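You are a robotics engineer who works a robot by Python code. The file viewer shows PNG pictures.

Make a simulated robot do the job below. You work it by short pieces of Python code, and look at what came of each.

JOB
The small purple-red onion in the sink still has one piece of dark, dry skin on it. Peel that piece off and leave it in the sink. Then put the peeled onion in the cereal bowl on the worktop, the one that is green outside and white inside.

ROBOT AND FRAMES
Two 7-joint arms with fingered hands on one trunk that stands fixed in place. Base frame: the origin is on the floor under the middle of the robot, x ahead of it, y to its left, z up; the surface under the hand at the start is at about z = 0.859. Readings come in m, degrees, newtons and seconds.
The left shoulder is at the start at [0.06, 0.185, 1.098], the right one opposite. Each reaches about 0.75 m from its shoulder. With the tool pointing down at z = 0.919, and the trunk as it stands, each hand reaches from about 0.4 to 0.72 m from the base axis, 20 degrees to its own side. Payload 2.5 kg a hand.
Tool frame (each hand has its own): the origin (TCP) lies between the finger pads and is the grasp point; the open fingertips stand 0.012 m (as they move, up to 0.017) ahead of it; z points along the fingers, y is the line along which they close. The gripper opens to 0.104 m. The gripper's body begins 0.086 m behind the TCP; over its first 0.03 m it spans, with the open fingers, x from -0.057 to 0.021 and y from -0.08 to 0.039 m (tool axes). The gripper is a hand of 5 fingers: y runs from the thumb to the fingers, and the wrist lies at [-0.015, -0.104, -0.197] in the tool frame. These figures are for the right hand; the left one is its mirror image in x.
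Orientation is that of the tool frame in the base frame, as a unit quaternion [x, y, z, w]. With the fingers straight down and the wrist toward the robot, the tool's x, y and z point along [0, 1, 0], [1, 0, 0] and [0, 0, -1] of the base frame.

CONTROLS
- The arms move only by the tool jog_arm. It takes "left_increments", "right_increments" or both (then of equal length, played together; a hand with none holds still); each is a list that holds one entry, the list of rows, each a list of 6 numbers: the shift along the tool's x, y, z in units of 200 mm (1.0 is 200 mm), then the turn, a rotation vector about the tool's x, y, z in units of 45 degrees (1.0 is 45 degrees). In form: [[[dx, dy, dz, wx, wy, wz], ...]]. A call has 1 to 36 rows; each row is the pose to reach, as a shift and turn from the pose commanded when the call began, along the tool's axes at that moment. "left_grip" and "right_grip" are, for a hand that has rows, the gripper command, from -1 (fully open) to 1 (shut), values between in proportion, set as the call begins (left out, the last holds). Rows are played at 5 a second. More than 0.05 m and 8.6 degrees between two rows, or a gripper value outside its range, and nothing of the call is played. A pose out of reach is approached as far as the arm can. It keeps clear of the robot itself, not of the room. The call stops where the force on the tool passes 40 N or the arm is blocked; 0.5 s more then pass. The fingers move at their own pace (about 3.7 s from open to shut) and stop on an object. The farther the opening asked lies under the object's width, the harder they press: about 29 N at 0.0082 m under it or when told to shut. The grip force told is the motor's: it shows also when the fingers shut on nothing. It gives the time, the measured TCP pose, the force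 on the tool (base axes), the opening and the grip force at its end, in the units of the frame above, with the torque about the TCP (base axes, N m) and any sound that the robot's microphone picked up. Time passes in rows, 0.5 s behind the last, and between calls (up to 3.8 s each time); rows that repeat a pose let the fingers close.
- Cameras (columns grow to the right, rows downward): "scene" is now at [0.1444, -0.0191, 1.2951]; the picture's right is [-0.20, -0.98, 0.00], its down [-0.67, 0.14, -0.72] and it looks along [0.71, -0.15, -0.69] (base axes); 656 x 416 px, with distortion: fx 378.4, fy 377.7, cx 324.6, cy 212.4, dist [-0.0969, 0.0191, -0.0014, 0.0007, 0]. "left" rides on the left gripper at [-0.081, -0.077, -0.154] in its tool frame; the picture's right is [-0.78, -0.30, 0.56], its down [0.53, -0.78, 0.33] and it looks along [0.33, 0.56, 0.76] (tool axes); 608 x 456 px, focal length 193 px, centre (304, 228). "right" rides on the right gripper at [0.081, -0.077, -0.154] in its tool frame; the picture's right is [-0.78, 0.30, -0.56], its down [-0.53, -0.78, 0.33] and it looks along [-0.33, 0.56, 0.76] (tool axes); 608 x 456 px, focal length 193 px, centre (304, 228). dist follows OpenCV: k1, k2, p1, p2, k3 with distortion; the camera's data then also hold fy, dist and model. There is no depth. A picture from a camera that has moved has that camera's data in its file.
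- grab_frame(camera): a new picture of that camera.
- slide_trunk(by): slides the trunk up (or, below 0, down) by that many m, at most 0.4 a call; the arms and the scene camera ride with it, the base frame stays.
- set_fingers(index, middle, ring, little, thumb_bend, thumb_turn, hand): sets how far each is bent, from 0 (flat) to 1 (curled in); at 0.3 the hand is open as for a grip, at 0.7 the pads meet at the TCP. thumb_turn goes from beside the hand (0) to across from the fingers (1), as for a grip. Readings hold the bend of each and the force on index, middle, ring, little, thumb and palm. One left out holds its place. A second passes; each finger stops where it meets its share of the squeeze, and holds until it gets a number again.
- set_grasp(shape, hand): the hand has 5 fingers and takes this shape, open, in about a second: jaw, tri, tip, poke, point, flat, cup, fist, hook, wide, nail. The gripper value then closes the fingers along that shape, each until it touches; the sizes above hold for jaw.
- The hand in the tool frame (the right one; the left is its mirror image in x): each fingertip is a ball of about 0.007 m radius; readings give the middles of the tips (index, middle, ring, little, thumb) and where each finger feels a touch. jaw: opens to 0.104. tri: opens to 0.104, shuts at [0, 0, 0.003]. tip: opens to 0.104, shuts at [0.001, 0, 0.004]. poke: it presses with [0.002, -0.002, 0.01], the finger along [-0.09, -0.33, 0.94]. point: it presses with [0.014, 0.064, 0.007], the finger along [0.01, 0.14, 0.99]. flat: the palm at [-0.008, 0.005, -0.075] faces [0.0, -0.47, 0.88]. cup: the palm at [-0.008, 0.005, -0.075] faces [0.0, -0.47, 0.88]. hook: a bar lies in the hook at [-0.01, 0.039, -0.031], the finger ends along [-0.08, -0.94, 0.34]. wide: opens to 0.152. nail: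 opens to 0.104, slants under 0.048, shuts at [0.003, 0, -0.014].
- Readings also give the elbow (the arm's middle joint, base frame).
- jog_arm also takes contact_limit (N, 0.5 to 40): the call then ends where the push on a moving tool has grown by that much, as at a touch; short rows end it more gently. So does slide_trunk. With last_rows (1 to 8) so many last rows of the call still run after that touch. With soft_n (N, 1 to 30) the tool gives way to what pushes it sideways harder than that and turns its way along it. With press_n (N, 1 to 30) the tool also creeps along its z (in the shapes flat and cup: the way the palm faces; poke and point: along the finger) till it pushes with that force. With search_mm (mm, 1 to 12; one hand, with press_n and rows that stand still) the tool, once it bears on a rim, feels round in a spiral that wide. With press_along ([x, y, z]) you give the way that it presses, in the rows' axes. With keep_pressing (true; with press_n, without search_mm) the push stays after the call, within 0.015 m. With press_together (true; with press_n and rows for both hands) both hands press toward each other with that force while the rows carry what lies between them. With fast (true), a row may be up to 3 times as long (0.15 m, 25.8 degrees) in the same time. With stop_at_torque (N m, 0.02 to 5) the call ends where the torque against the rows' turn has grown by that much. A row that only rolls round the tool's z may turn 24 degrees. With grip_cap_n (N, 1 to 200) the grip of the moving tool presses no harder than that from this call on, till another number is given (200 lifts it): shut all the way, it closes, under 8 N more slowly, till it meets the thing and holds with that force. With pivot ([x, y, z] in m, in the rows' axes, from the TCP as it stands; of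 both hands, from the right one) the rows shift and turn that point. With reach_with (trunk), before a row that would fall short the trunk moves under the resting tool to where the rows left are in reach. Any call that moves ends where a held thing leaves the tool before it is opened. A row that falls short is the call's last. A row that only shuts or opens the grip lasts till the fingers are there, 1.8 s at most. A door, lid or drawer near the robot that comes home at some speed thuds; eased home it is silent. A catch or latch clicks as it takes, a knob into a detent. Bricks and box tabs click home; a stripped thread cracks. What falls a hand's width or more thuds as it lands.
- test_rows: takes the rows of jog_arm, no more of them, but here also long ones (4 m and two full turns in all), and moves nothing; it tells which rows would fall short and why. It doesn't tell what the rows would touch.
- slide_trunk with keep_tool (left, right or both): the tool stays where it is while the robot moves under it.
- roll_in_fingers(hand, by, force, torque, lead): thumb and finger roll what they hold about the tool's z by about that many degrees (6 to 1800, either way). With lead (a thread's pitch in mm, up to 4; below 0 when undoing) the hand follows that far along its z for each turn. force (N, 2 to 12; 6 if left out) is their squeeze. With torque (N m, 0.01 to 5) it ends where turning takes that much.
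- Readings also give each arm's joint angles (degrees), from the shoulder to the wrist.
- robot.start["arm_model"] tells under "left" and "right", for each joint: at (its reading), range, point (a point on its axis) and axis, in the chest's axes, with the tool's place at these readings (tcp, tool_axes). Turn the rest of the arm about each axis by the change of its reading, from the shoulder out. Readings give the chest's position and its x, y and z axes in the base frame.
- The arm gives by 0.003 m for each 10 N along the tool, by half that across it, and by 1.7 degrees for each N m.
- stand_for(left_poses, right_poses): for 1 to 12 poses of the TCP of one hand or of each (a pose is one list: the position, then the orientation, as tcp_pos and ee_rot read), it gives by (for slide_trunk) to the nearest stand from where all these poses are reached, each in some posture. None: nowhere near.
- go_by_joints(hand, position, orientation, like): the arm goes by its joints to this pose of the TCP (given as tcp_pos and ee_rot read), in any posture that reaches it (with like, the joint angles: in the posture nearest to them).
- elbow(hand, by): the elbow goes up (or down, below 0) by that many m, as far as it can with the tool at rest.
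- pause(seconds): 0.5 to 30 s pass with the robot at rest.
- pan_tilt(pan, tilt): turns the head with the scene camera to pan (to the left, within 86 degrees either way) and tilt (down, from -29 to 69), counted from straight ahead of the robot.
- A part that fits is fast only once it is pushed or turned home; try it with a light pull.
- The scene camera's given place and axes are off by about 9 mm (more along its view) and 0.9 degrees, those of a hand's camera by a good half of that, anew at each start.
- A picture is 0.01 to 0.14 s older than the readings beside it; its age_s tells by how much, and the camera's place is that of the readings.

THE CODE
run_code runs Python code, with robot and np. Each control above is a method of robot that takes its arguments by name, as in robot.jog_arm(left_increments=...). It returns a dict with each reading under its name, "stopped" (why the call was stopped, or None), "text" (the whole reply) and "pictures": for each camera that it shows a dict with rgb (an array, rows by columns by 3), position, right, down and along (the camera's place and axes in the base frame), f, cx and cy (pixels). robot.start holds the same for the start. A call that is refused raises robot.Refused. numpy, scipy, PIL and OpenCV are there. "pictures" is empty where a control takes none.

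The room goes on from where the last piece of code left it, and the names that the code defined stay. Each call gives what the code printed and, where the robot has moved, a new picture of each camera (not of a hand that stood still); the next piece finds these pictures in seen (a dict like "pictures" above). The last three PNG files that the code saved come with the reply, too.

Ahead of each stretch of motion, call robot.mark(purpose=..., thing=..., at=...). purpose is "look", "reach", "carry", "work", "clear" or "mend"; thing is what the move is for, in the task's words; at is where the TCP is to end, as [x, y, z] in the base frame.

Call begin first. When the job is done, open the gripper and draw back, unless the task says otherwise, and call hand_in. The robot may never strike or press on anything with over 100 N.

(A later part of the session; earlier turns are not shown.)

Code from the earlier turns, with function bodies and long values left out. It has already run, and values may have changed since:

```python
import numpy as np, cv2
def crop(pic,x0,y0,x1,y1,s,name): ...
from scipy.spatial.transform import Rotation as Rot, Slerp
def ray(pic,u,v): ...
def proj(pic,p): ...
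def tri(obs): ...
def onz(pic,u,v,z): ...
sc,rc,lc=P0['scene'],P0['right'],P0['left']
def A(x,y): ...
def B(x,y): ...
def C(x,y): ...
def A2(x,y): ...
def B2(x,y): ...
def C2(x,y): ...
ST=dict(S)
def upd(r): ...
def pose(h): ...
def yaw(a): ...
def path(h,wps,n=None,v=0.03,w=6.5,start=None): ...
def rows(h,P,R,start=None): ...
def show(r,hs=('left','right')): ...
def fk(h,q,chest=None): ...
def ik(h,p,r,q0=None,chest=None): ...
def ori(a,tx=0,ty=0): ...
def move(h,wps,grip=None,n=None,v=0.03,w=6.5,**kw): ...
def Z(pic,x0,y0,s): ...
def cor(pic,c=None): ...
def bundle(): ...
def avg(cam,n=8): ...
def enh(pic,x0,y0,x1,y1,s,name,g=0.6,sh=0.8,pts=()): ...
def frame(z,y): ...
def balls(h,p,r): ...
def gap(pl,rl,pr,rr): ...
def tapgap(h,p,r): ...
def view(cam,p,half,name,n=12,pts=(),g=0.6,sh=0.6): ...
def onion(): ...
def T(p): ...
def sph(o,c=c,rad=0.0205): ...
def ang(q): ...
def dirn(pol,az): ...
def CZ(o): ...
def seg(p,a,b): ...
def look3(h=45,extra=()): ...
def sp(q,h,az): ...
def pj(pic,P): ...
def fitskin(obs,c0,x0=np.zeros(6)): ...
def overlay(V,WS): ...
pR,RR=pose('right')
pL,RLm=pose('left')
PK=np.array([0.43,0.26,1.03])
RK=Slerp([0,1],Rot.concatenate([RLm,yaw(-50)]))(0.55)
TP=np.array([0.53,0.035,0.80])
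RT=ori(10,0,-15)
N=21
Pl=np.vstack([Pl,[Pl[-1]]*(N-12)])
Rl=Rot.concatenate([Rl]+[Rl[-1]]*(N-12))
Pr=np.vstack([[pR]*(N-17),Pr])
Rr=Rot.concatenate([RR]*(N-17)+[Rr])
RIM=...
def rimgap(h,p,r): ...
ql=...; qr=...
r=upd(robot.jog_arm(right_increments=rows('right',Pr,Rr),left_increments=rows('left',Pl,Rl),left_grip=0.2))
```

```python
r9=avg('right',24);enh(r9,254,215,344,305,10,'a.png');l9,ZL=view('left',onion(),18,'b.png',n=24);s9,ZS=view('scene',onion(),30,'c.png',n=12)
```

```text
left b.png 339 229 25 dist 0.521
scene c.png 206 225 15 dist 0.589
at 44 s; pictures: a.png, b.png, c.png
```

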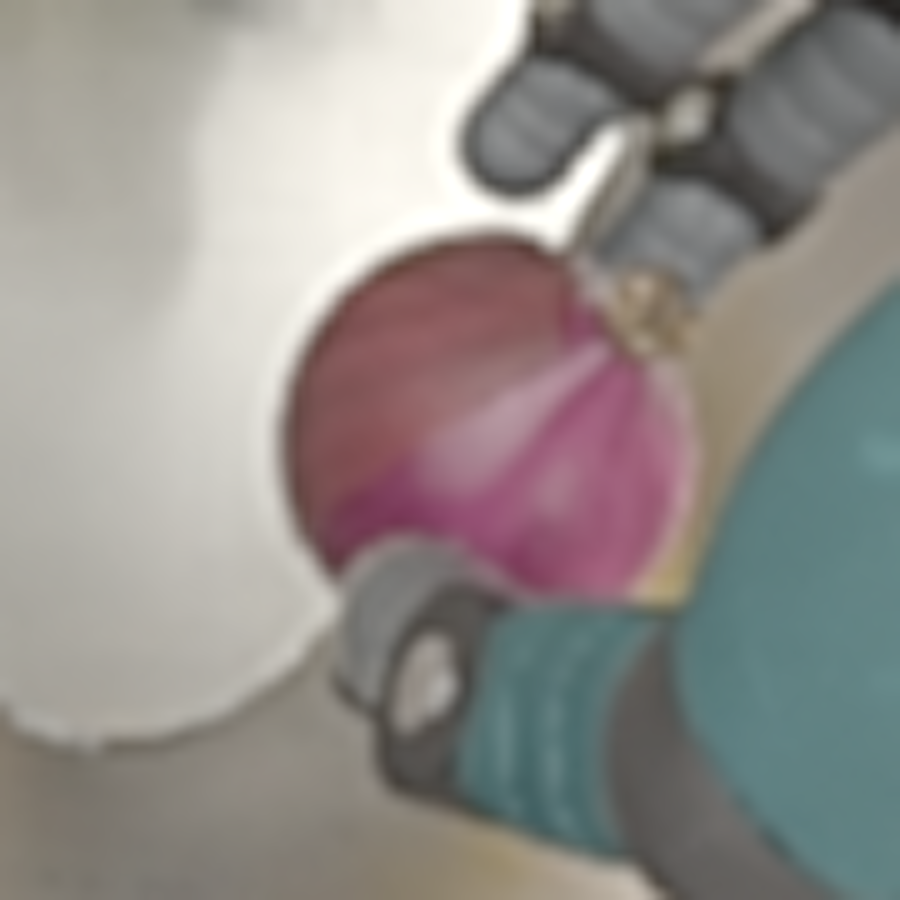

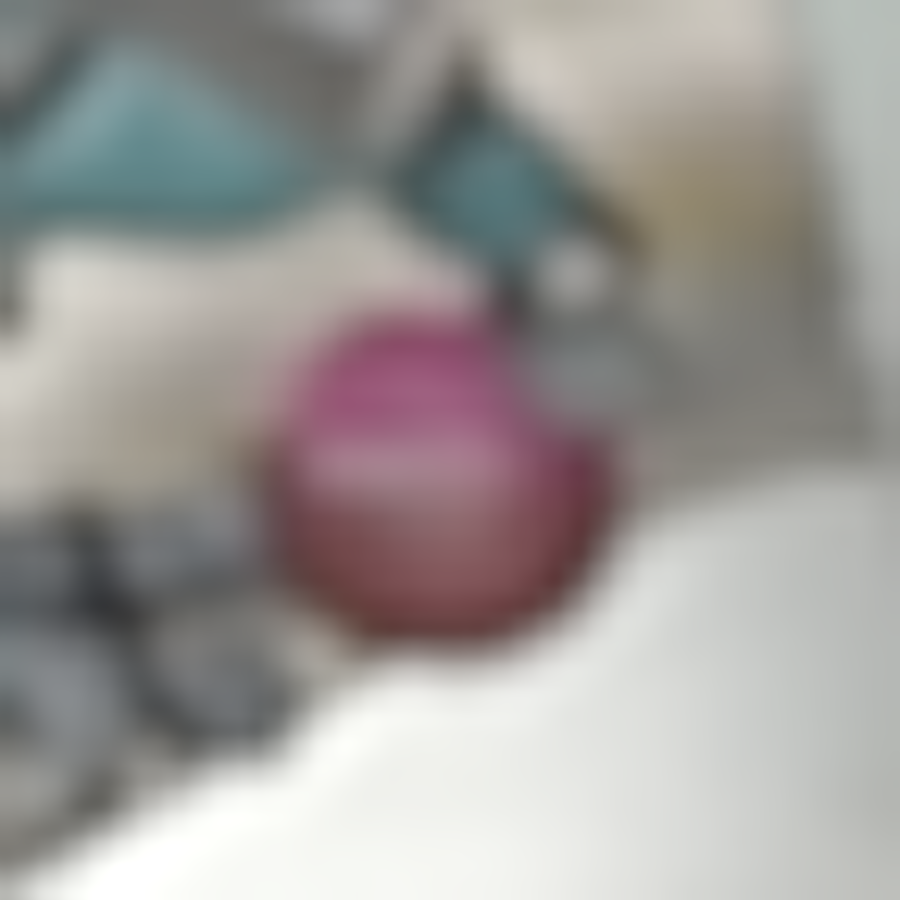

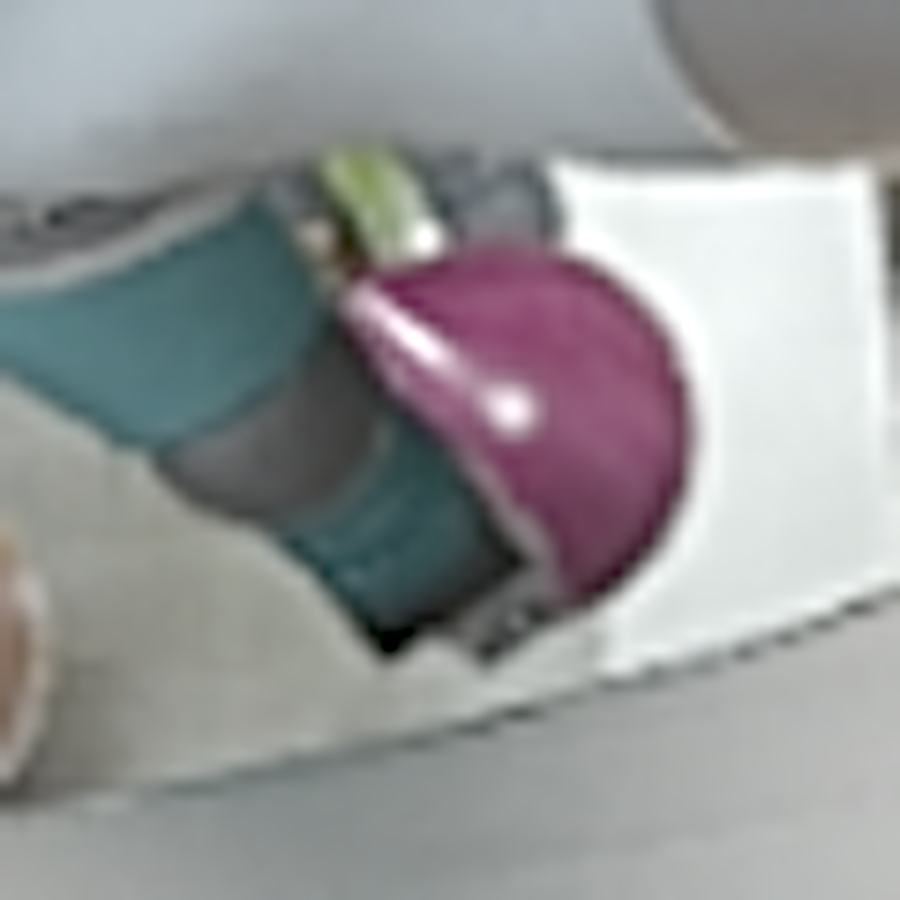

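```python
pR,RR=pose('right');pL,RLm=pose('left')
TP=np.array([0.52,0.005,0.83]);RT=ori(20,20,-42)
print('g',RT.inv().apply([0,0,-1]))
Pr,Rr=path('right',[(TP,RT)],w=6);qr=None
for i in range(len(Pr)):
    qr,ea,_=ik('right',Pr[i],Rr[i],qr);a=fk('right',qr)[2]
    print(i,round(gap(pL,RLm,Pr[i],Rr[i]),3),'rim',round(rimgap('right',Pr[i],Rr[i]),3),qr.round(),round(ea),a[3].round(2),a[5].round(2),(Pr[i]+Rr[i].apply([0.081,-0.077,-0.154])).round(3))
print(robot.test_rows(right_increments=rows('right',Pr,Rr))['text'])
```

```text
g [0.6691 0.2542 0.6983]
0 0.106 rim 0.026 [  89.    3.  -98.   77. -129.   80. -116.] 0 [ 0.33 -0.18  1.03] [0.42 0.06 1.  ] [0.434 0.14  0.928]
1 0.095 rim 0.026 [  90.    0.  -98.   73. -126.   84. -120.] 0 [ 0.33 -0.17  1.04] [0.43 0.07 1.  ] [0.436 0.146 0.926]
2 0.081 rim 0.025 [  91.   -3.  -99.   68. -124.   87. -125.] 0 [ 0.33 -0.15  1.04] [0.43 0.08 1.01] [0.438 0.151 0.922]
3 0.069 rim 0.024 [  92.   -6. -100.   63. -123.   90. -130.] 0 [ 0.33 -0.13  1.04] [0.44 0.1  1.01] [0.44  0.156 0.918]
4 0.058 rim 0.019 [  92.  -10. -102.   58. -122.   93. -134.] 0 [ 0.32 -0.12  1.05] [0.44 0.11 1.01] [0.441 0.159 0.912]
5 0.049 rim 0.012 [  92.  -14. -103.   53. -121.   96. -139.] 0 [ 0.32 -0.1   1.04] [0.44 0.12 1.01] [0.442 0.162 0.905]
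6 0.046 rim 0.01 [  92.  -15. -104.   50. -121.   96. -141.] 0 [ 0.32 -0.1   1.04] [0.44 0.12 1.  ] [0.442 0.162 0.903]
every row is in reach
right fingertips at the last pose, as now bent (base frame): [[0.546, 0.011, 0.815], [0.546, -0.006, 0.827], [0.53, 0.033, 0.893], [0.533, 0.028, 0.905], [0.499, 0.002, 0.834]]
at 44 s; pictures: scene
```

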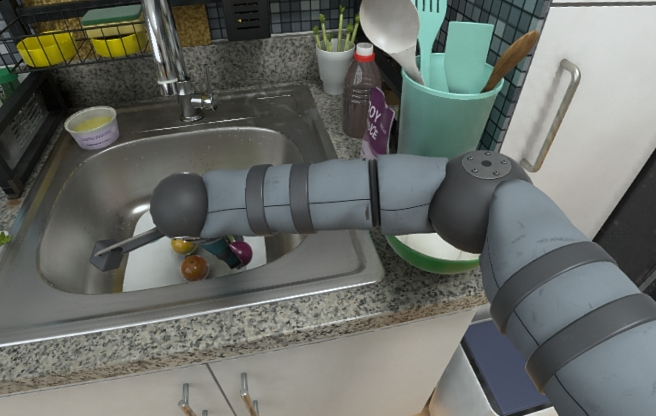

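```python
TP=np.array([0.522,0.005,0.838])
robot.mark(purpose='work',thing='piece of dry skin',at=TP.tolist())
r=move('right',[(TP,RT)],w=6);show(r,['right'])
r10=avg('right',12);enh(r10,254,215,344,305,10,'a.png');l10,ZL=view('left',onion()-[0,0,0.05],45,'b.png',n=8,g=0.8);s10,ZS=view('scene',onion()-[0,0,0.03],56,'c.png',n=4,g=0.8)
```

```text
t 46.4 stopped: None
  right tcp_pos [0.5224, 0.0062, 0.8371]
  right ee_rot [0.579, 0.716, -0.337, 0.197]
  right contact_force [0.0, 0.2, -0.9]
  right torque [0.01, 0.04, 0.0]
  right grip_width 0.0365
  right grasp_force 3.5
  right bend [0.53, 0.56, 1.0, 1.0, 0.57, 1.0]
  right finger forces [0.0, 3.2, 0.1, 0.0, 3.2, 0.0]
  right fingertips [[0.0077, 0.0293, 0.0042], [-0.0121, 0.0241, 0.0077], [-0.0247, -0.0044, -0.0653], [-0.0374, -0.0055, -0.0699], [0.001, -0.022, 0.0015]]
  right joint angles [90.1, -14.1, -97.6, 51.1, -127.5, 99.9, -142.9]
  right elbow [0.3132, -0.0985, 1.0367]
[('right_touch', [None, [-0.0104, 0.0192, 0.008], None, None, [-0.0005, -0.0154, 0.0047]]), ("right joints allow a turn about the tool's z of", [20.0, -20.0])]
left b.png 316 193 10 dist 0.547
scene c.png 202 196 8 dist 0.575
at 46 s; pictures: scene, right, a.png, b.png, c.png
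```

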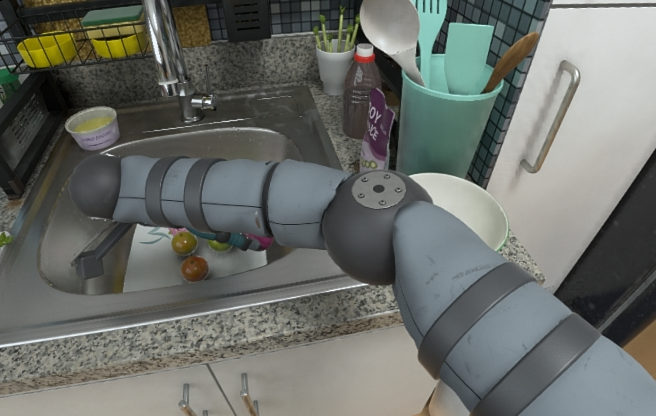

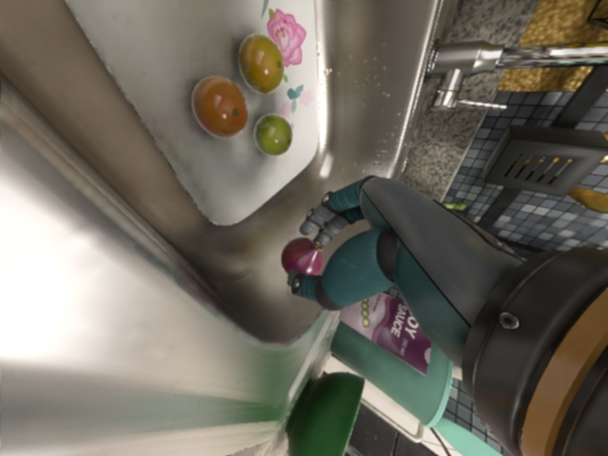

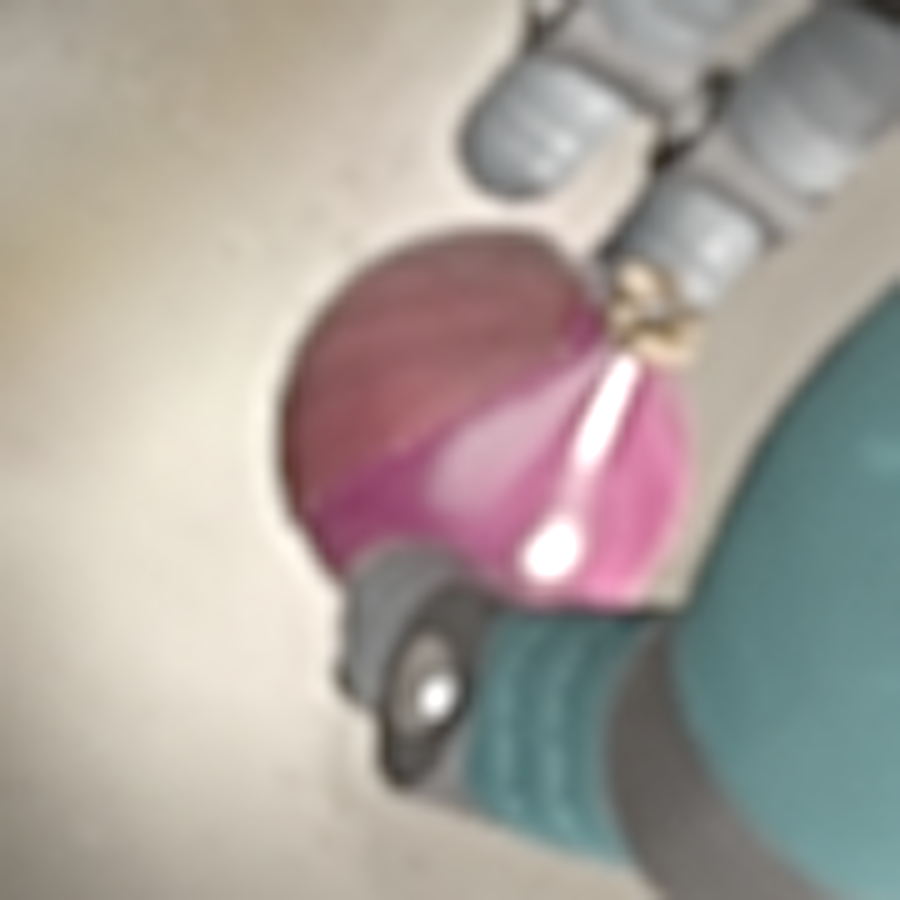

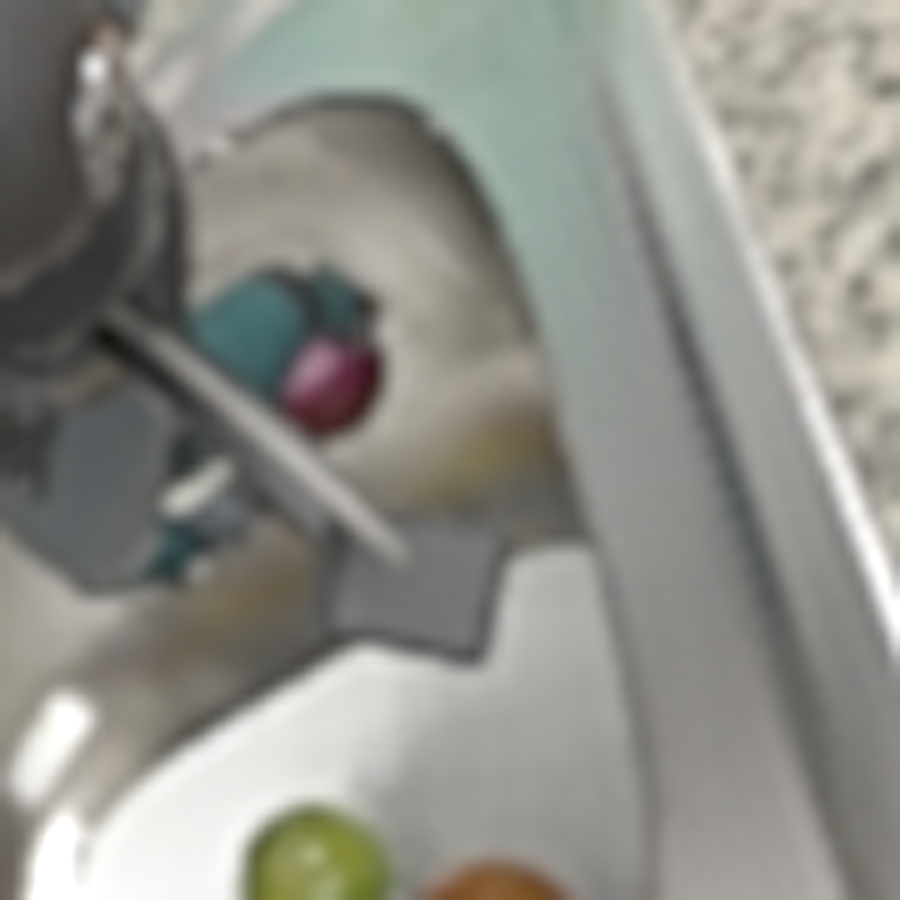

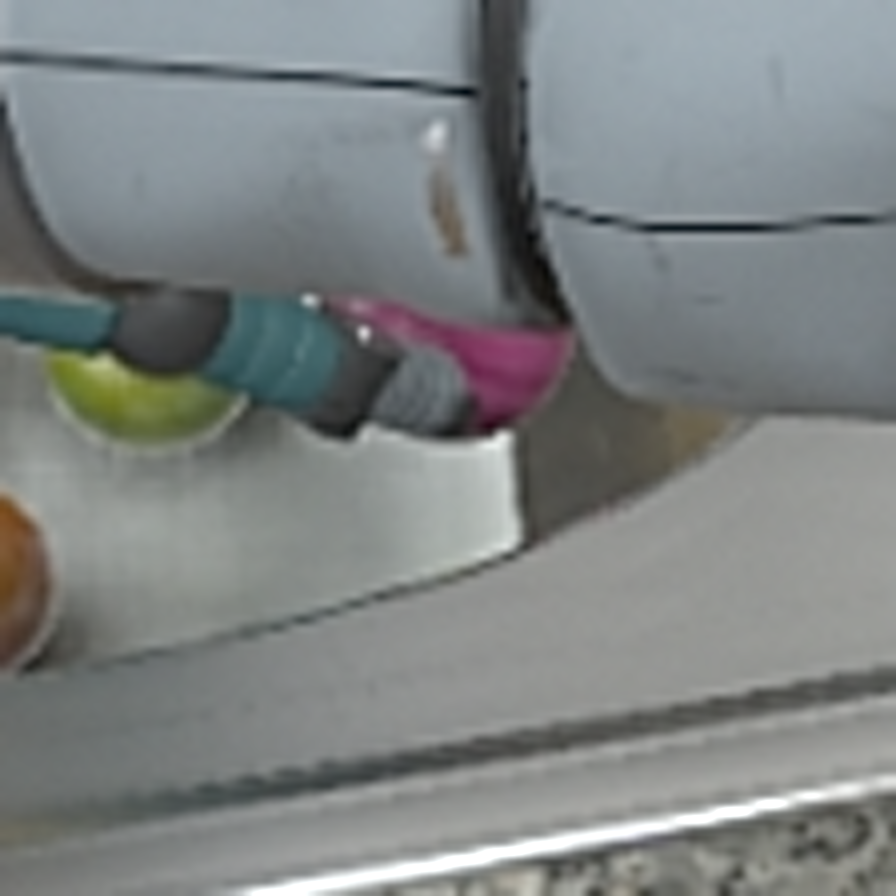

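```python
pR,RR=pose('right');pL,RLm=pose('left')
OC=np.array([-0.001,0.0012,0.009]);W=np.array([0.515,0.06,0.925]);RW=ori(22,0,45)
cW=W+RW.apply(OC);n=RW.apply([0.93,0.37,0.03]);RL=frame(-n,RW.apply([-0.37,0.93,0.08]));WL=cW+0.055*n
N=22
Pr,Rr=path('right',[([0.52,0.03,0.885],ori(21,8,0)),(W,RW)],n=18)
Pr=np.vstack([Pr,[W]*(N-18)]);Rr=Rot.concatenate([Rr]+[RW]*(N-18))
Pl,Rl=path('left',[([0.47,0.21,1.03],Slerp([0,1],Rot.concatenate([RLm,RL]))(0.62)),(WL,RL)],n=N)
ql=qr=None
for i in range(N):
    qr,ea,_=ik('right',Pr[i],Rr[i],qr);ql,eb,_=ik('left',Pl[i],Rl[i],ql);a=fk('right',qr)[2];b=fk('left',ql)[2]
    print(i,round(gap(Pl[i],Rl[i],Pr[i],Rr[i]),3),'rim',round(rimgap('right',Pr[i],Rr[i]),3),'tap',round(tapgap('left',Pl[i],Rl[i]),3),qr.round(),a[3].round(2),ql.round(),round(eb),b[3].round(2),b[5].round(2))
print(robot.test_rows(right_increments=rows('right',Pr,Rr),left_increments=rows('left',Pl,Rl))['text'])
```

```text
0 0.043 rim 0.02 tap 0.186 [  90.  -14.  -97.   50. -127.   99. -144.] [ 0.32 -0.1   1.04] [ 71.  68. -35.  82. 130. -89. -62.] 0 [0.17 0.44 1.02] [0.38 0.43 1.16]
1 0.046 rim 0.024 tap 0.185 [  90.  -12.  -96.   53. -127.   98. -143.] [ 0.32 -0.11  1.04] [ 71.  69. -35.  82. 130. -88. -60.] 0 [0.17 0.44 1.02] [0.38 0.43 1.16]
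2 0.054 rim 0.025 tap 0.183 [  91.   -9.  -93.   57. -125.   97. -141.] [ 0.32 -0.12  1.04] [ 71.  69. -35.  83. 130. -87. -57.] 0 [0.17 0.44 1.02] [0.38 0.43 1.16]
3 0.07 rim 0.028 tap 0.179 [  91.   -4.  -90.   62. -124.   96. -140.] [ 0.33 -0.14  1.05] [ 71.  69. -36.  83. 129. -85. -52.] 0 [0.17 0.44 1.02] [0.38 0.43 1.16]
4 0.066 rim 0.031 tap 0.175 [  91.   -0.  -86.   67. -122.   94. -139.] [ 0.33 -0.16  1.05] [ 71.  70. -37.  84. 129. -83. -46.] 0 [0.17 0.44 1.02] [0.38 0.43 1.16]
5 0.063 rim 0.036 tap 0.171 [  91.    4.  -83.   70. -120.   91. -138.] [ 0.33 -0.18  1.05] [ 72.  70. -38.  85. 127. -81. -39.] 0 [0.16 0.44 1.02] [0.38 0.42 1.16]
6 0.068 rim 0.04 tap 0.166 [  90.    7.  -80.   74. -119.   88. -138.] [ 0.33 -0.2   1.05] [ 72.  70. -39.  86. 126. -79. -32.] 0 [0.16 0.44 1.02] [0.38 0.42 1.16]
7 0.078 rim 0.044 tap 0.162 [  89.   11.  -77.   76. -117.   85. -138.] [ 0.33 -0.21  1.04] [ 73.  70. -40.  87. 124. -77. -25.] 0 [0.17 0.44 1.02] [0.38 0.41 1.16]
8 0.091 rim 0.048 tap 0.157 [  87.   14.  -74.   79. -115.   82. -138.] [ 0.33 -0.23  1.03] [ 74.  70. -42.  88. 122. -76. -18.] 0 [0.17 0.44 1.03] [0.38 0.41 1.16]
9 0.104 rim 0.052 tap 0.149 [  85.   16.  -71.   80. -112.   79. -138.] [ 0.33 -0.24  1.03] [ 75.  69. -43.  89. 120. -74. -10.] 0 [0.17 0.44 1.03] [0.38 0.4  1.16]
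10 0.118 rim 0.056 tap 0.141 [  83.   18.  -68.   81. -110.   76. -138.] [ 0.32 -0.25  1.02] [ 76.  69. -45.  90. 118. -73.  -2.] 0 [0.17 0.43 1.03] [0.39 0.39 1.16]
11 0.133 rim 0.059 tap 0.133 [  81.   20.  -65.   81. -108.   73. -138.] [ 0.32 -0.26  1.01] [ 78.  68. -46.  90. 115. -72.   6.] 0 [0.18 0.43 1.03] [0.39 0.38 1.16]
12 0.143 rim 0.062 tap 0.126 [  79.   22.  -63.   82. -105.   70. -138.] [ 0.31 -0.27  1.  ] [ 79.  67. -47.  91. 112. -72.  14.] 0 [0.18 0.43 1.03] [0.39 0.37 1.16]
13 0.136 rim 0.064 tap 0.118 [  76.   23.  -60.   83. -103.   67. -138.] [ 0.31 -0.27  0.99] [ 80.  66. -49.  92. 110. -72.  22.] 0 [0.19 0.43 1.03] [0.39 0.36 1.16]
14 0.12 rim 0.066 tap 0.107 [  73.   24.  -57.   83. -100.   64. -139.] [ 0.31 -0.28  0.98] [ 80.  64. -51.  93. 107. -70.  31.] 0 [0.19 0.42 1.03] [0.4  0.35 1.16]
15 0.1 rim 0.068 tap 0.095 [  71.   25.  -56.   83.  -98.   61. -139.] [ 0.3  -0.28  0.97] [ 80.  63. -53.  94. 104. -69.  39.] 0 [0.2  0.42 1.03] [0.4  0.33 1.15]
16 0.076 rim 0.069 tap 0.083 [  70.   25.  -55.   83.  -97.   60. -140.] [ 0.3  -0.28  0.97] [ 80.  61. -55.  95. 100. -68.  48.] 0 [0.21 0.42 1.03] [0.41 0.31 1.14]
17 0.051 rim 0.069 tap 0.075 [  69.   25.  -54.   83.  -96.   59. -140.] [ 0.3  -0.28  0.96] [ 80.  58. -57.  96.  96. -66.  57.] 0 [0.22 0.41 1.02] [0.42 0.29 1.13]
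18 0.031 rim 0.069 tap 0.072 [  69.   25.  -54.   83.  -96.   59. -140.] [ 0.3  -0.28  0.96] [ 79.  56. -59.  96.  93. -65.  64.] 0 [0.23 0.4  1.02] [0.42 0.27 1.12]
19 0.017 rim 0.069 tap 0.073 [  69.   25.  -54.   83.  -96.   59. -140.] [ 0.3  -0.28  0.96] [ 79.  54. -61.  96.  91. -65.  69.] 0 [0.23 0.4  1.02] [0.43 0.26 1.11]
20 0.008 rim 0.069 tap 0.071 [  69.   25.  -54.   83.  -96.   59. -140.] [ 0.3  -0.28  0.96] [ 79.  53. -61.  96.  90. -65.  72.] 0 [0.24 0.39 1.02] [0.43 0.25 1.1 ]
21 0.006 rim 0.069 tap 0.071 [  69.   25.  -54.   83.  -96.   59. -140.] [ 0.3  -0.28  0.96] [ 79.  53. -62.  95.  90. -65.  73.] 0 [0.24 0.39 1.01] [0.43 0.25 1.1 ]
every row is in reach
left fingertips at the last pose, as now bent (base frame): [[0.545, 0.108, 0.94], [0.516, 0.148, 0.977], [0.508, 0.163, 0.972], [0.505, 0.176, 0.968], [0.491, 0.1, 0.959]]
right fingertips at the last pose, as now bent (base frame): [[0.539, 0.077, 0.929], [0.539, 0.064, 0.913], [0.535, -0.002, 0.954], [0.539, -0.013, 0.949], [0.494, 0.052, 0.925]]
at 46 s; pictures: scene
```

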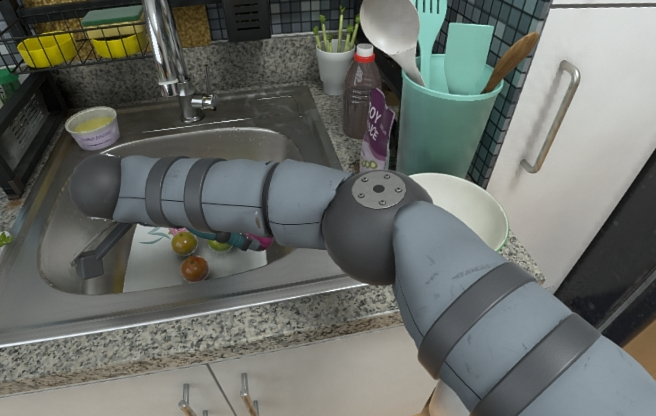

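```python
W=np.array([0.515,0.06,0.932]);cW=W+RW.apply(OC);WL=cW+0.05*n
Pr,Rr=path('right',[([0.52,0.03,0.888],ori(21,8,0)),(W,RW)],n=18)
Pr=np.vstack([Pr,[W]*(N-18)]);Rr=Rot.concatenate([Rr]+[RW]*(N-18))
Pl,Rl=path('left',[([0.47,0.21,1.03],Slerp([0,1],Rot.concatenate([RLm,RL]))(0.62)),(WL,RL)],n=N)
robot.mark(purpose='mend',thing='piece of dry skin',at=WL.tolist())
r=upd(robot.jog_arm(right_increments=rows('right',Pr,Rr),left_increments=rows('left',Pl,Rl)));show(r)
V=look3()
```

```text
t 51.2 stopped: None
  left tcp_pos [0.5173, 0.1029, 0.9547]
  left ee_rot [0.533, 0.731, -0.372, 0.209]
  left contact_force [-0.4, 0.4, -0.8]
  left torque [0.02, 0.01, -0.01]
  left grip_width 0.0407
  left grasp_force 0.0
  left bend [0.53, 0.93, 0.95, 0.96, 0.55, 1.0]
  left finger forces [0.0, 0.1, 0.0, 0.0, 0.0, 0.1]
  left fingertips [[0.0002, 0.0287, 0.0037], [0.0094, -0.0043, -0.0466], [0.0246, -0.0082, -0.0545], [0.0357, -0.0073, -0.0624], [0.0, -0.0285, 0.0027]]
  left joint angles [81.3, 53.5, -64.0, 96.7, 90.8, -64.0, 74.3]
  left elbow [0.2344, 0.3914, 1.0223]
  right tcp_pos [0.5148, 0.0585, 0.9335]
  right ee_rot [0.518, 0.765, 0.215, -0.315]
  right contact_force [0.4, 0.5, 0.0]
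  right torque [0.01, 0.01, -0.04]
  right grip_width 0.0365
  right grasp_force 3.0
  right bend [0.53, 0.56, 1.0, 1.0, 0.57, 1.0]
  right finger forces [0.0, 3.2, 0.1, 0.1, 3.1, 0.0]
  right fingertips [[0.0077, 0.0293, 0.0042], [-0.0121, 0.0241, 0.0077], [-0.0247, -0.0044, -0.0653], [-0.0374, -0.0055, -0.0699], [0.001, -0.022, 0.0015]]
  right joint angles [70.8, 25.5, -54.3, 84.8, -96.7, 60.0, -137.9]
  right elbow [0.2993, -0.2901, 0.9676]
[('right_touch', [None, [-0.0096, 0.0194, 0.0083], None, None, [0.0002, -0.0153, 0.004]]), ("left joints allow a turn about the tool's z of", [120.0, -90.0]), ("right joints allow a turn about the tool's z of", [90.0, -20.0])]
scene a.png 147 153 10 dist 0.488
right b.png 256 213 10 dist 0.2
left c.png 278 223 10 dist 0.228
at 51 s; pictures: scene, right, left, a.png, b.png, c.png
```

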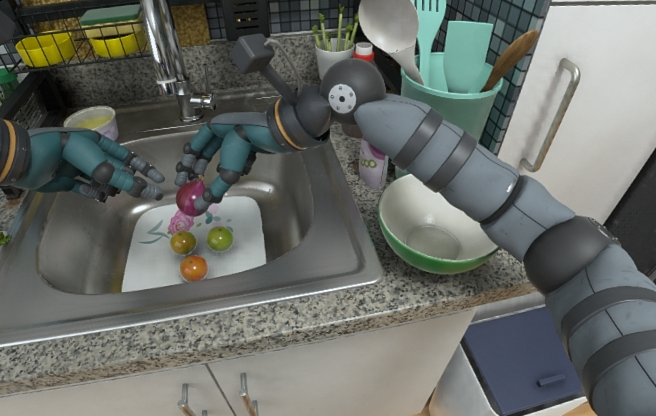

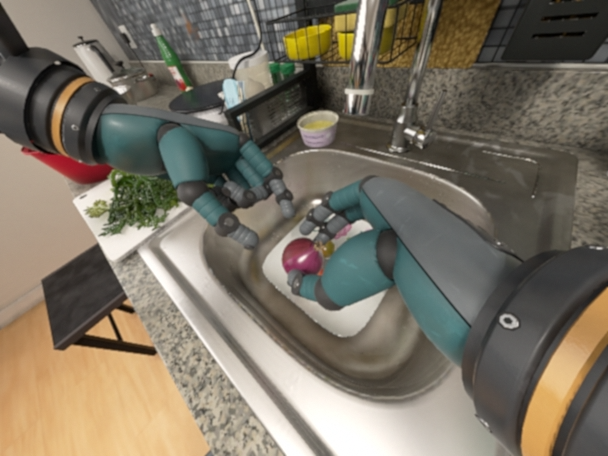

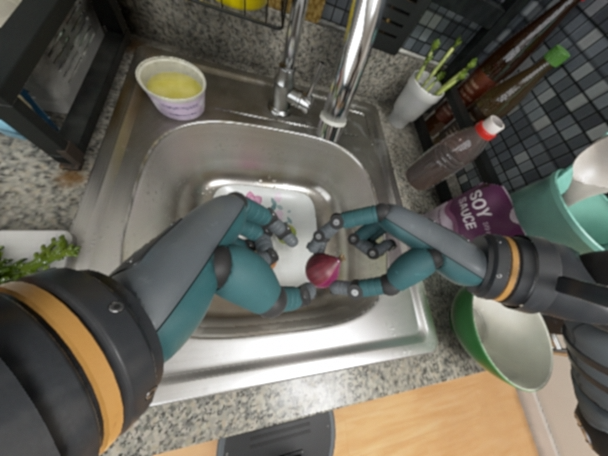

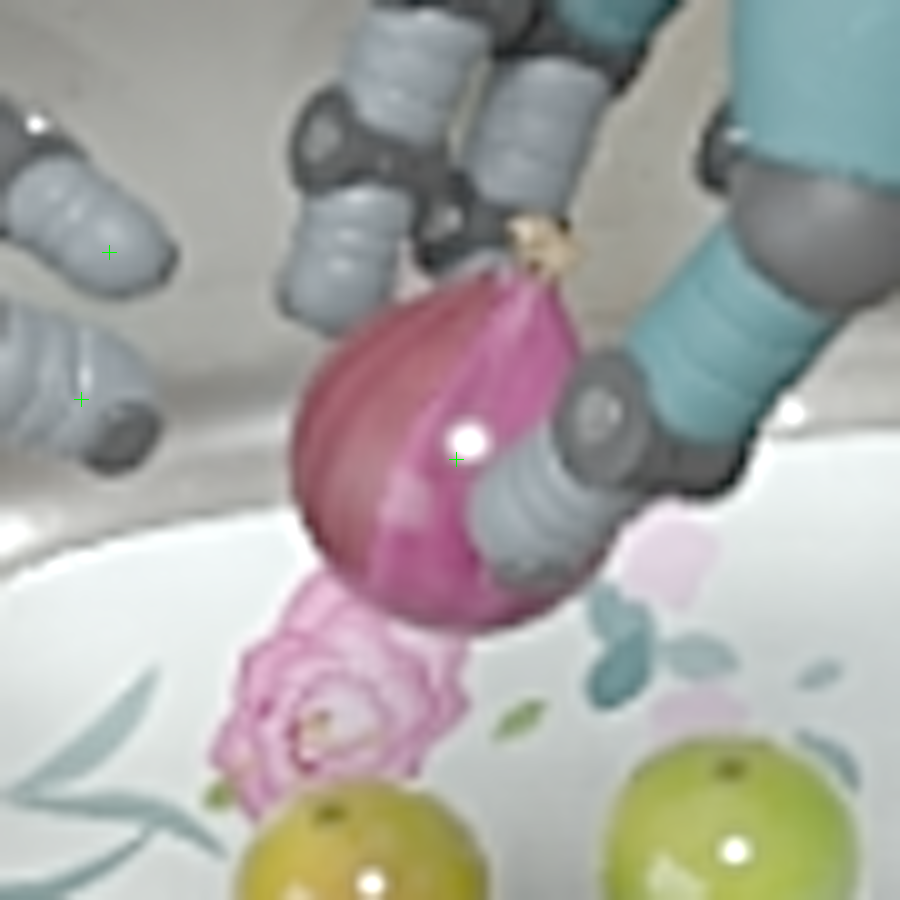

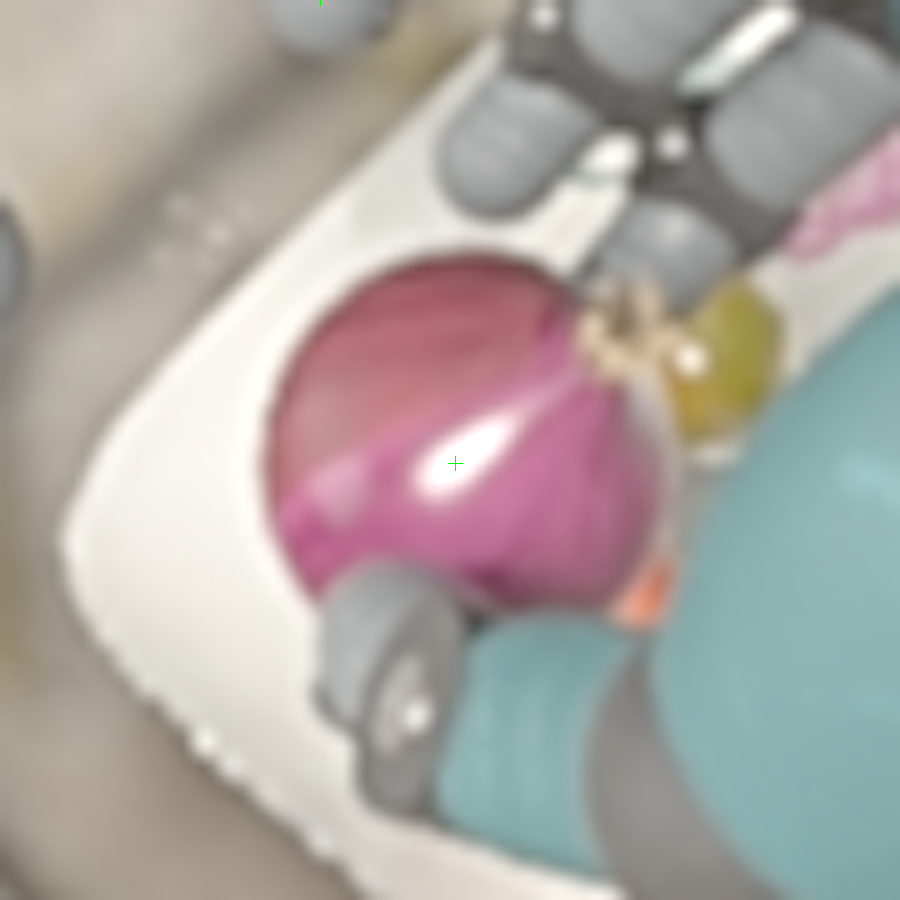

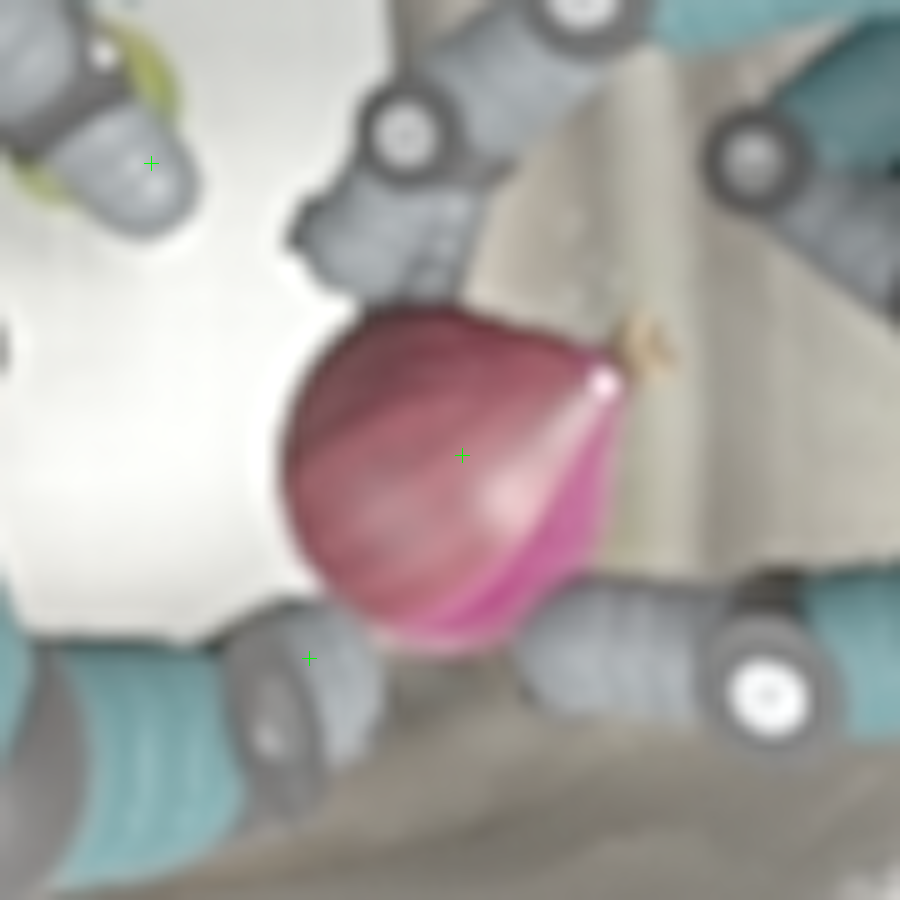

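```python
pR,RR=pose('right');pL,RLm=pose('left');fl=ST['left_fingertips'];ft=ST['right_fingertips']
(s11,ZS),(r11,ZR),(l11,ZL)=V
c,e=tri([ZS(455,475),ZR(461,452),ZL(447,478)]);t,e_=tri([ZS(543,245),ZR(628,332),ZL(645,347)]);print(c,T(c),e,T(t),e_,np.linalg.norm(t-c))
li,e=tri([ZS(122,250),ZR(325,0),ZL(143,183)]);lt,e_=tri([ZS(105,405),ZL(310,680)]);print('left tips vis - reading (left frame)',RLm.inv().apply(li-pL)-fl[0],e,RLm.inv().apply(lt-pL)-fl[4],e_)
rt,e=tri([ZS(530,525),ZL(585,648)]);ri,e_=tri([ZS(335,285),ZR(497,160),ZL(358,245)]);print('right tips',T(rt)-ft[4],e,T(ri)-ft[0],e_)
ax=(t-c)/np.linalg.norm(t-c);e1=RR.apply([1,0,0]);e1-=ax*(e1@ax);e1/=np.linalg.norm(e1);e2=np.cross(ax,e1);print('axis in right frame',RR.inv().apply(ax))
for o in[ZS(368,590),ZS(380,500),ZS(420,410),ZR(282,515),ZR(340,455),ZR(440,415),ZL(400,632),ZL(470,590),ZL(525,540)]:print(o[0]['name'],ang(sph(o,c,0.0203)))
print([ang(pR+RR.apply(x)-c) for x in ft])
B0=np.array([e1,e2,ax]).T
WS=lambda P:c+Rot.from_rotvec(ax*np.radians(-16)).apply(P@B0.T)
overlay(V,WS)
```

```text
[0.5134 0.0651 0.9247] [-0.0015  0.0012  0.0109] [[-0.3, -0.2], [-1.2, 1.8], [0.3, -1.7]] [ 0.0023  0.0051 -0.0193] [[-0.3, 0.5], [-1.1, 0.9], [0.8, -1.5]] 0.0306912372188066
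left tips vis - reading (left frame) [ 0.0002 -0.0005  0.0007] [[-0.8, 0.7], [-0.4, 0.5], [1.2, -1.3]] [ 0.0003 -0.001   0.002 ] [[-0.9, 0.7], [1.1, -0.8]]
right tips [ 0.0015 -0.0014  0.0018] [[-0.4, 0.4], [0.4, -0.3]] [ 0.0013 -0.0002  0.0002] [[-0.2, 0.2], [-1.1, 1.1], [0.6, -1.5]]
axis in right frame [ 0.1222  0.1263 -0.9844]
scene (127, 44, np.float64(0.0203))
scene (89, 40, np.float64(0.0203))
scene (56, 38, np.float64(0.0203))
right (86, 41, np.float64(0.0203))
right (61, 35, np.float64(0.0203))
right (33, 35, np.float64(0.0203))
left (128, 58, np.float64(0.0204))
left (84, 41, np.float64(0.0203))
left (60, 42, np.float64(0.0203))
[(68, -74, np.float64(0.0303)), (79, -117, np.float64(0.0255)), (26, 155, np.float64(0.0799)), (33, 160, np.float64(0.0887)), (75, 86, np.float64(0.0252))]
at 51 s; pictures: a.png, b.png, c.png
```

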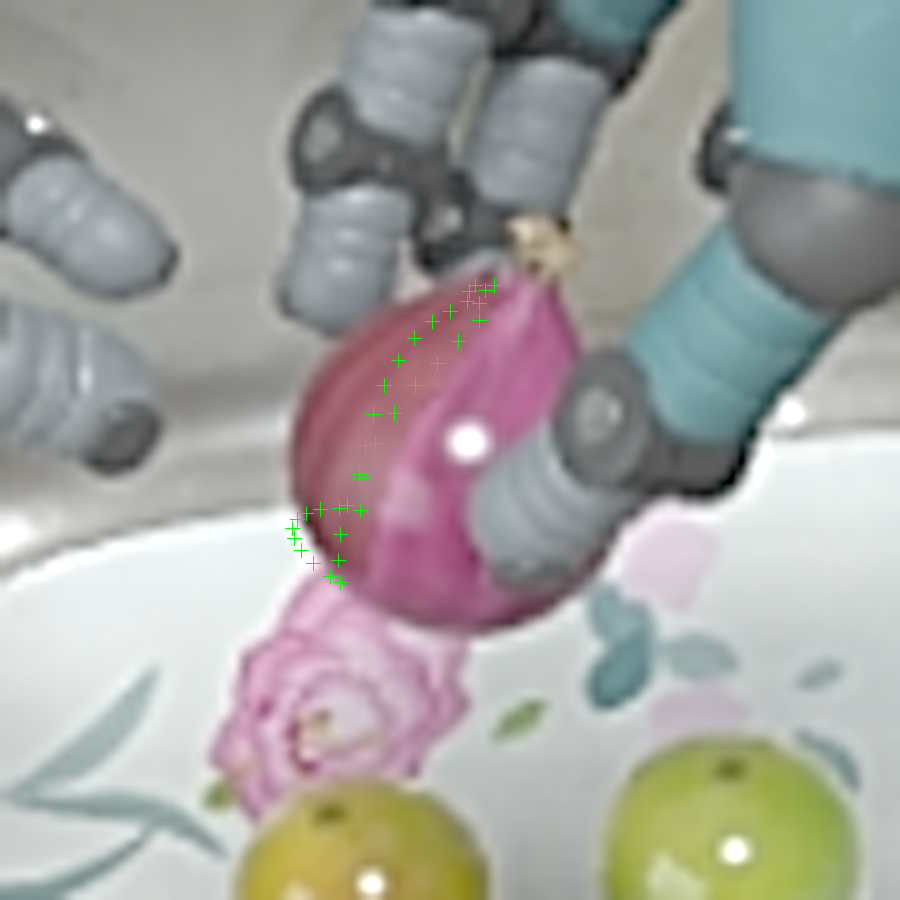

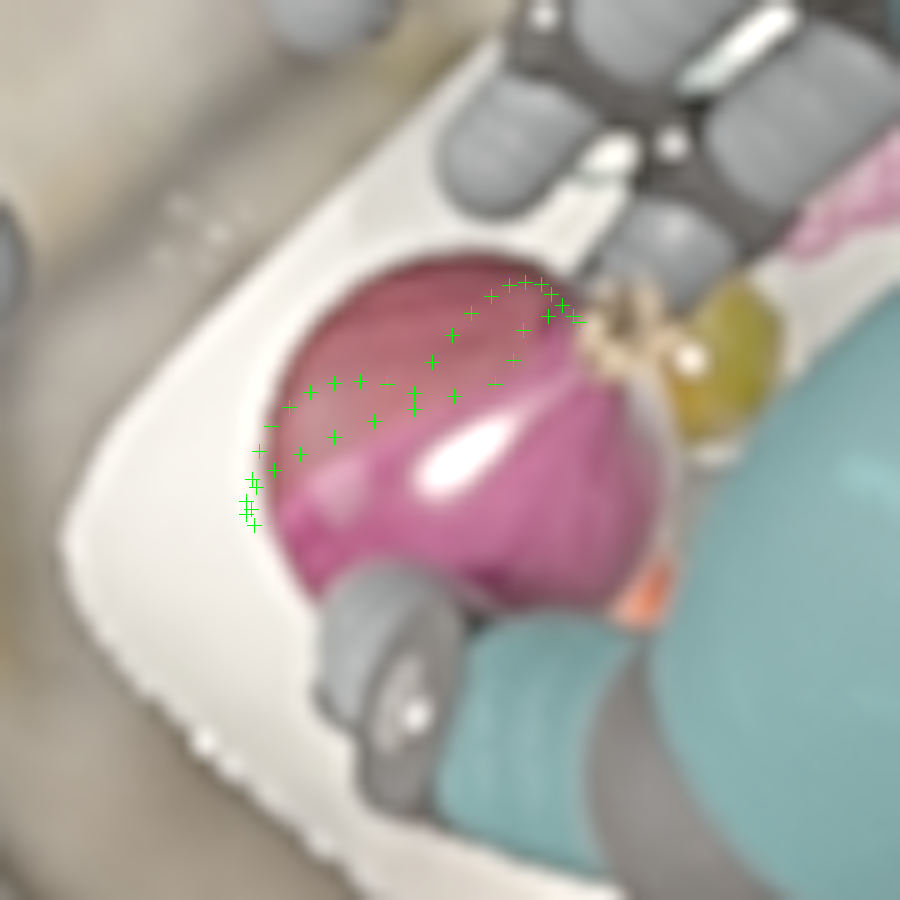

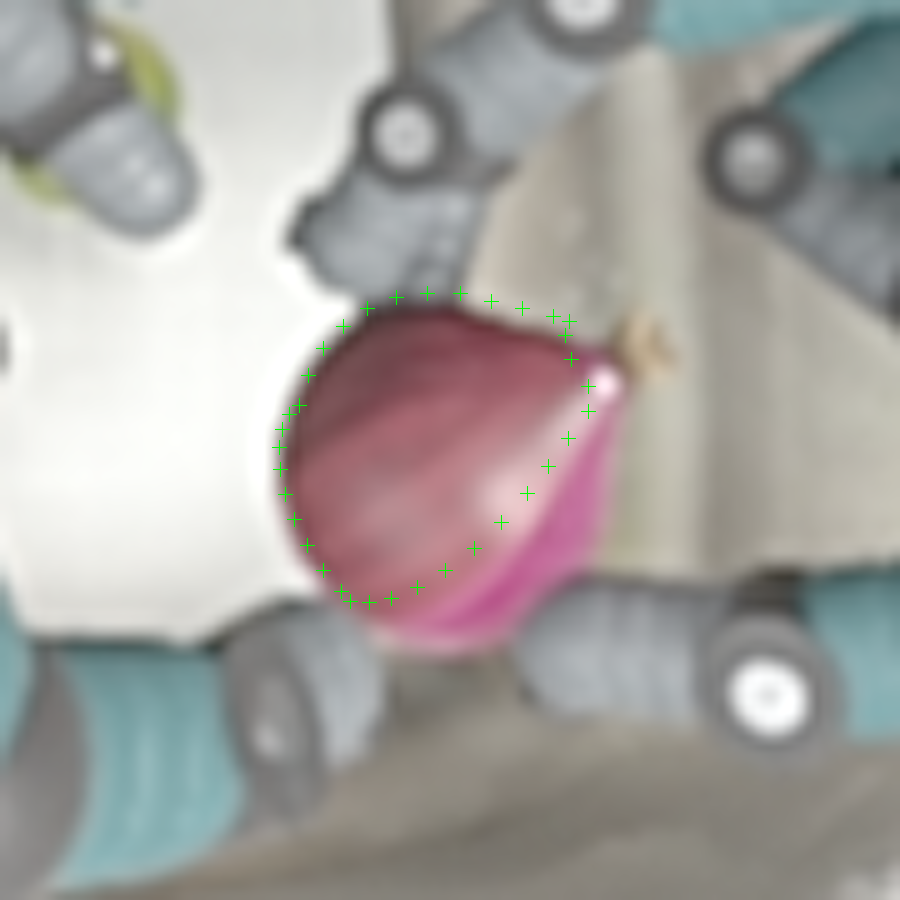

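```python
OC=T(c);AXT=RR.inv().apply(ax)
n=dirn(90,-17);RL=frame(-n,dirn(90,-107));GL=c+n*(0.0128+0.0036)+0.004*ax
print(GL,np.degrees((RL.inv()*RLm).magnitude()),T(GL+RL.apply([0,0.0285,0.004])),T(GL+RL.apply([0,-0.0285,0.003])))
robot.mark(purpose='reach',thing='piece of dry skin',at=GL.tolist())
r=upd(robot.set_fingers(hand='right',index=0.2));show(r,['right'])
if min(r['right_finger forces'][1],r['right_finger forces'][4])>1.5:
    r=move('left',[(GL+0.016*n,RL),(GL,RL)],v=0.006,w=4,contact_limit=2.5);show(r)
V=look3();pR,RR=pose('right');pL,RLm=pose('left');print('onion in left frame',RLm.inv().apply(onion()-pL))
```

```text
[0.5142 0.0766 0.9371] 9.084471155552679 [0.0025 0.0323 0.0114] [ 0.02   -0.0218  0.0066]
t 52.2 stopped: None
  right tcp_pos [0.5148, 0.0585, 0.9336]
  right ee_rot [0.518, 0.765, 0.215, -0.315]
  right contact_force [0.2, -0.3, -0.9]
  right torque [0.03, -0.01, -0.02]
  right grip_width 0.0531
  right grasp_force 3.1
  right bend [0.4, 0.56, 1.0, 1.0, 0.57, 1.0]
  right finger forces [0.0, 3.2, 0.0, 0.0, 3.2, 0.1]
  right fingertips [[0.0058, 0.0462, 0.0039], [-0.0121, 0.0241, 0.0077], [-0.0247, -0.0044, -0.0653], [-0.0374, -0.0055, -0.0699], [0.001, -0.022, 0.0015]]
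  right joint angles [70.8, 25.5, -54.3, 84.8, -96.7, 60.0, -137.9]
  right elbow [0.2993, -0.2901, 0.9676]
[('left_mean force', [-0.07, -0.16, 0.14]), ('right_mean force', [-0.24, 0.12, -0.53]), ('right_touch', [None, [-0.0101, 0.0196, 0.0081], None, None, [0.0001, -0.0163, 0.0039]])]
t 54.1 stopped: None
  left tcp_pos [0.5159, 0.0754, 0.9375]
  left ee_rot [0.503, 0.728, -0.372, 0.281]
  left contact_force [-1.0, 0.7, 0.2]
  left torque [0.07, 0.0, 0.04]
  left grip_width 0.0406
  left grasp_force 0.1
  left bend [0.53, 0.93, 0.95, 0.96, 0.55, 1.0]
  left finger forces [0.0, 0.0, 0.0, 0.0, 0.1, 0.0]
  left fingertips [[0.0002, 0.0287, 0.0037], [0.0094, -0.0043, -0.0466], [0.0246, -0.0082, -0.0545], [0.0357, -0.0073, -0.0624], [0.0, -0.0285, 0.0027]]
  left joint angles [75.3, 55.6, -65.0, 107.2, 77.9, -52.4, 89.7]
  left elbow [0.2268, 0.3956, 1.004]
  right tcp_pos [0.5151, 0.058, 0.9333]
  right ee_rot [0.518, 0.765, 0.215, -0.316]
  right contact_force [0.8, -0.4, -0.9]
  right torque [-0.04, 0.03, -0.04]
  right grip_width 0.0551
  right grasp_force 3.1
  right bend [0.39, 0.56, 1.0, 1.0, 0.57, 1.0]
  right finger forces [0.1, 3.2, 0.1, 0.0, 3.2, 0.0]
  right fingertips [[0.0053, 0.0484, 0.0027], [-0.0121, 0.0241, 0.0077], [-0.0247, -0.0044, -0.0653], [-0.0374, -0.0055, -0.0699], [0.001, -0.022, 0.0015]]
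  right joint angles [70.8, 25.5, -54.3, 84.8, -96.8, 60.0, -137.8]
  right elbow [0.2993, -0.2901, 0.9676]
[('left_touch', [[-0.0017, 0.0378, -0.0136], None, None, None, None]), ('right_touch', [[0.009, 0.0451, 0.0066], [-0.0102, 0.0183, 0.0076], None, None, [0.0005, -0.0158, 0.0039]]), ("left joints allow a turn about the tool's z of", [30.0, -110.0])]
scene a.png 147 154 10 dist 0.489
right b.png 255 214 10 dist 0.202
left c.png 257 221 10 dist 0.206
onion in left frame [ 0.0053 -0.001   0.0161]
at 54 s; pictures: scene, right, left, a.png, b.png, c.png
```

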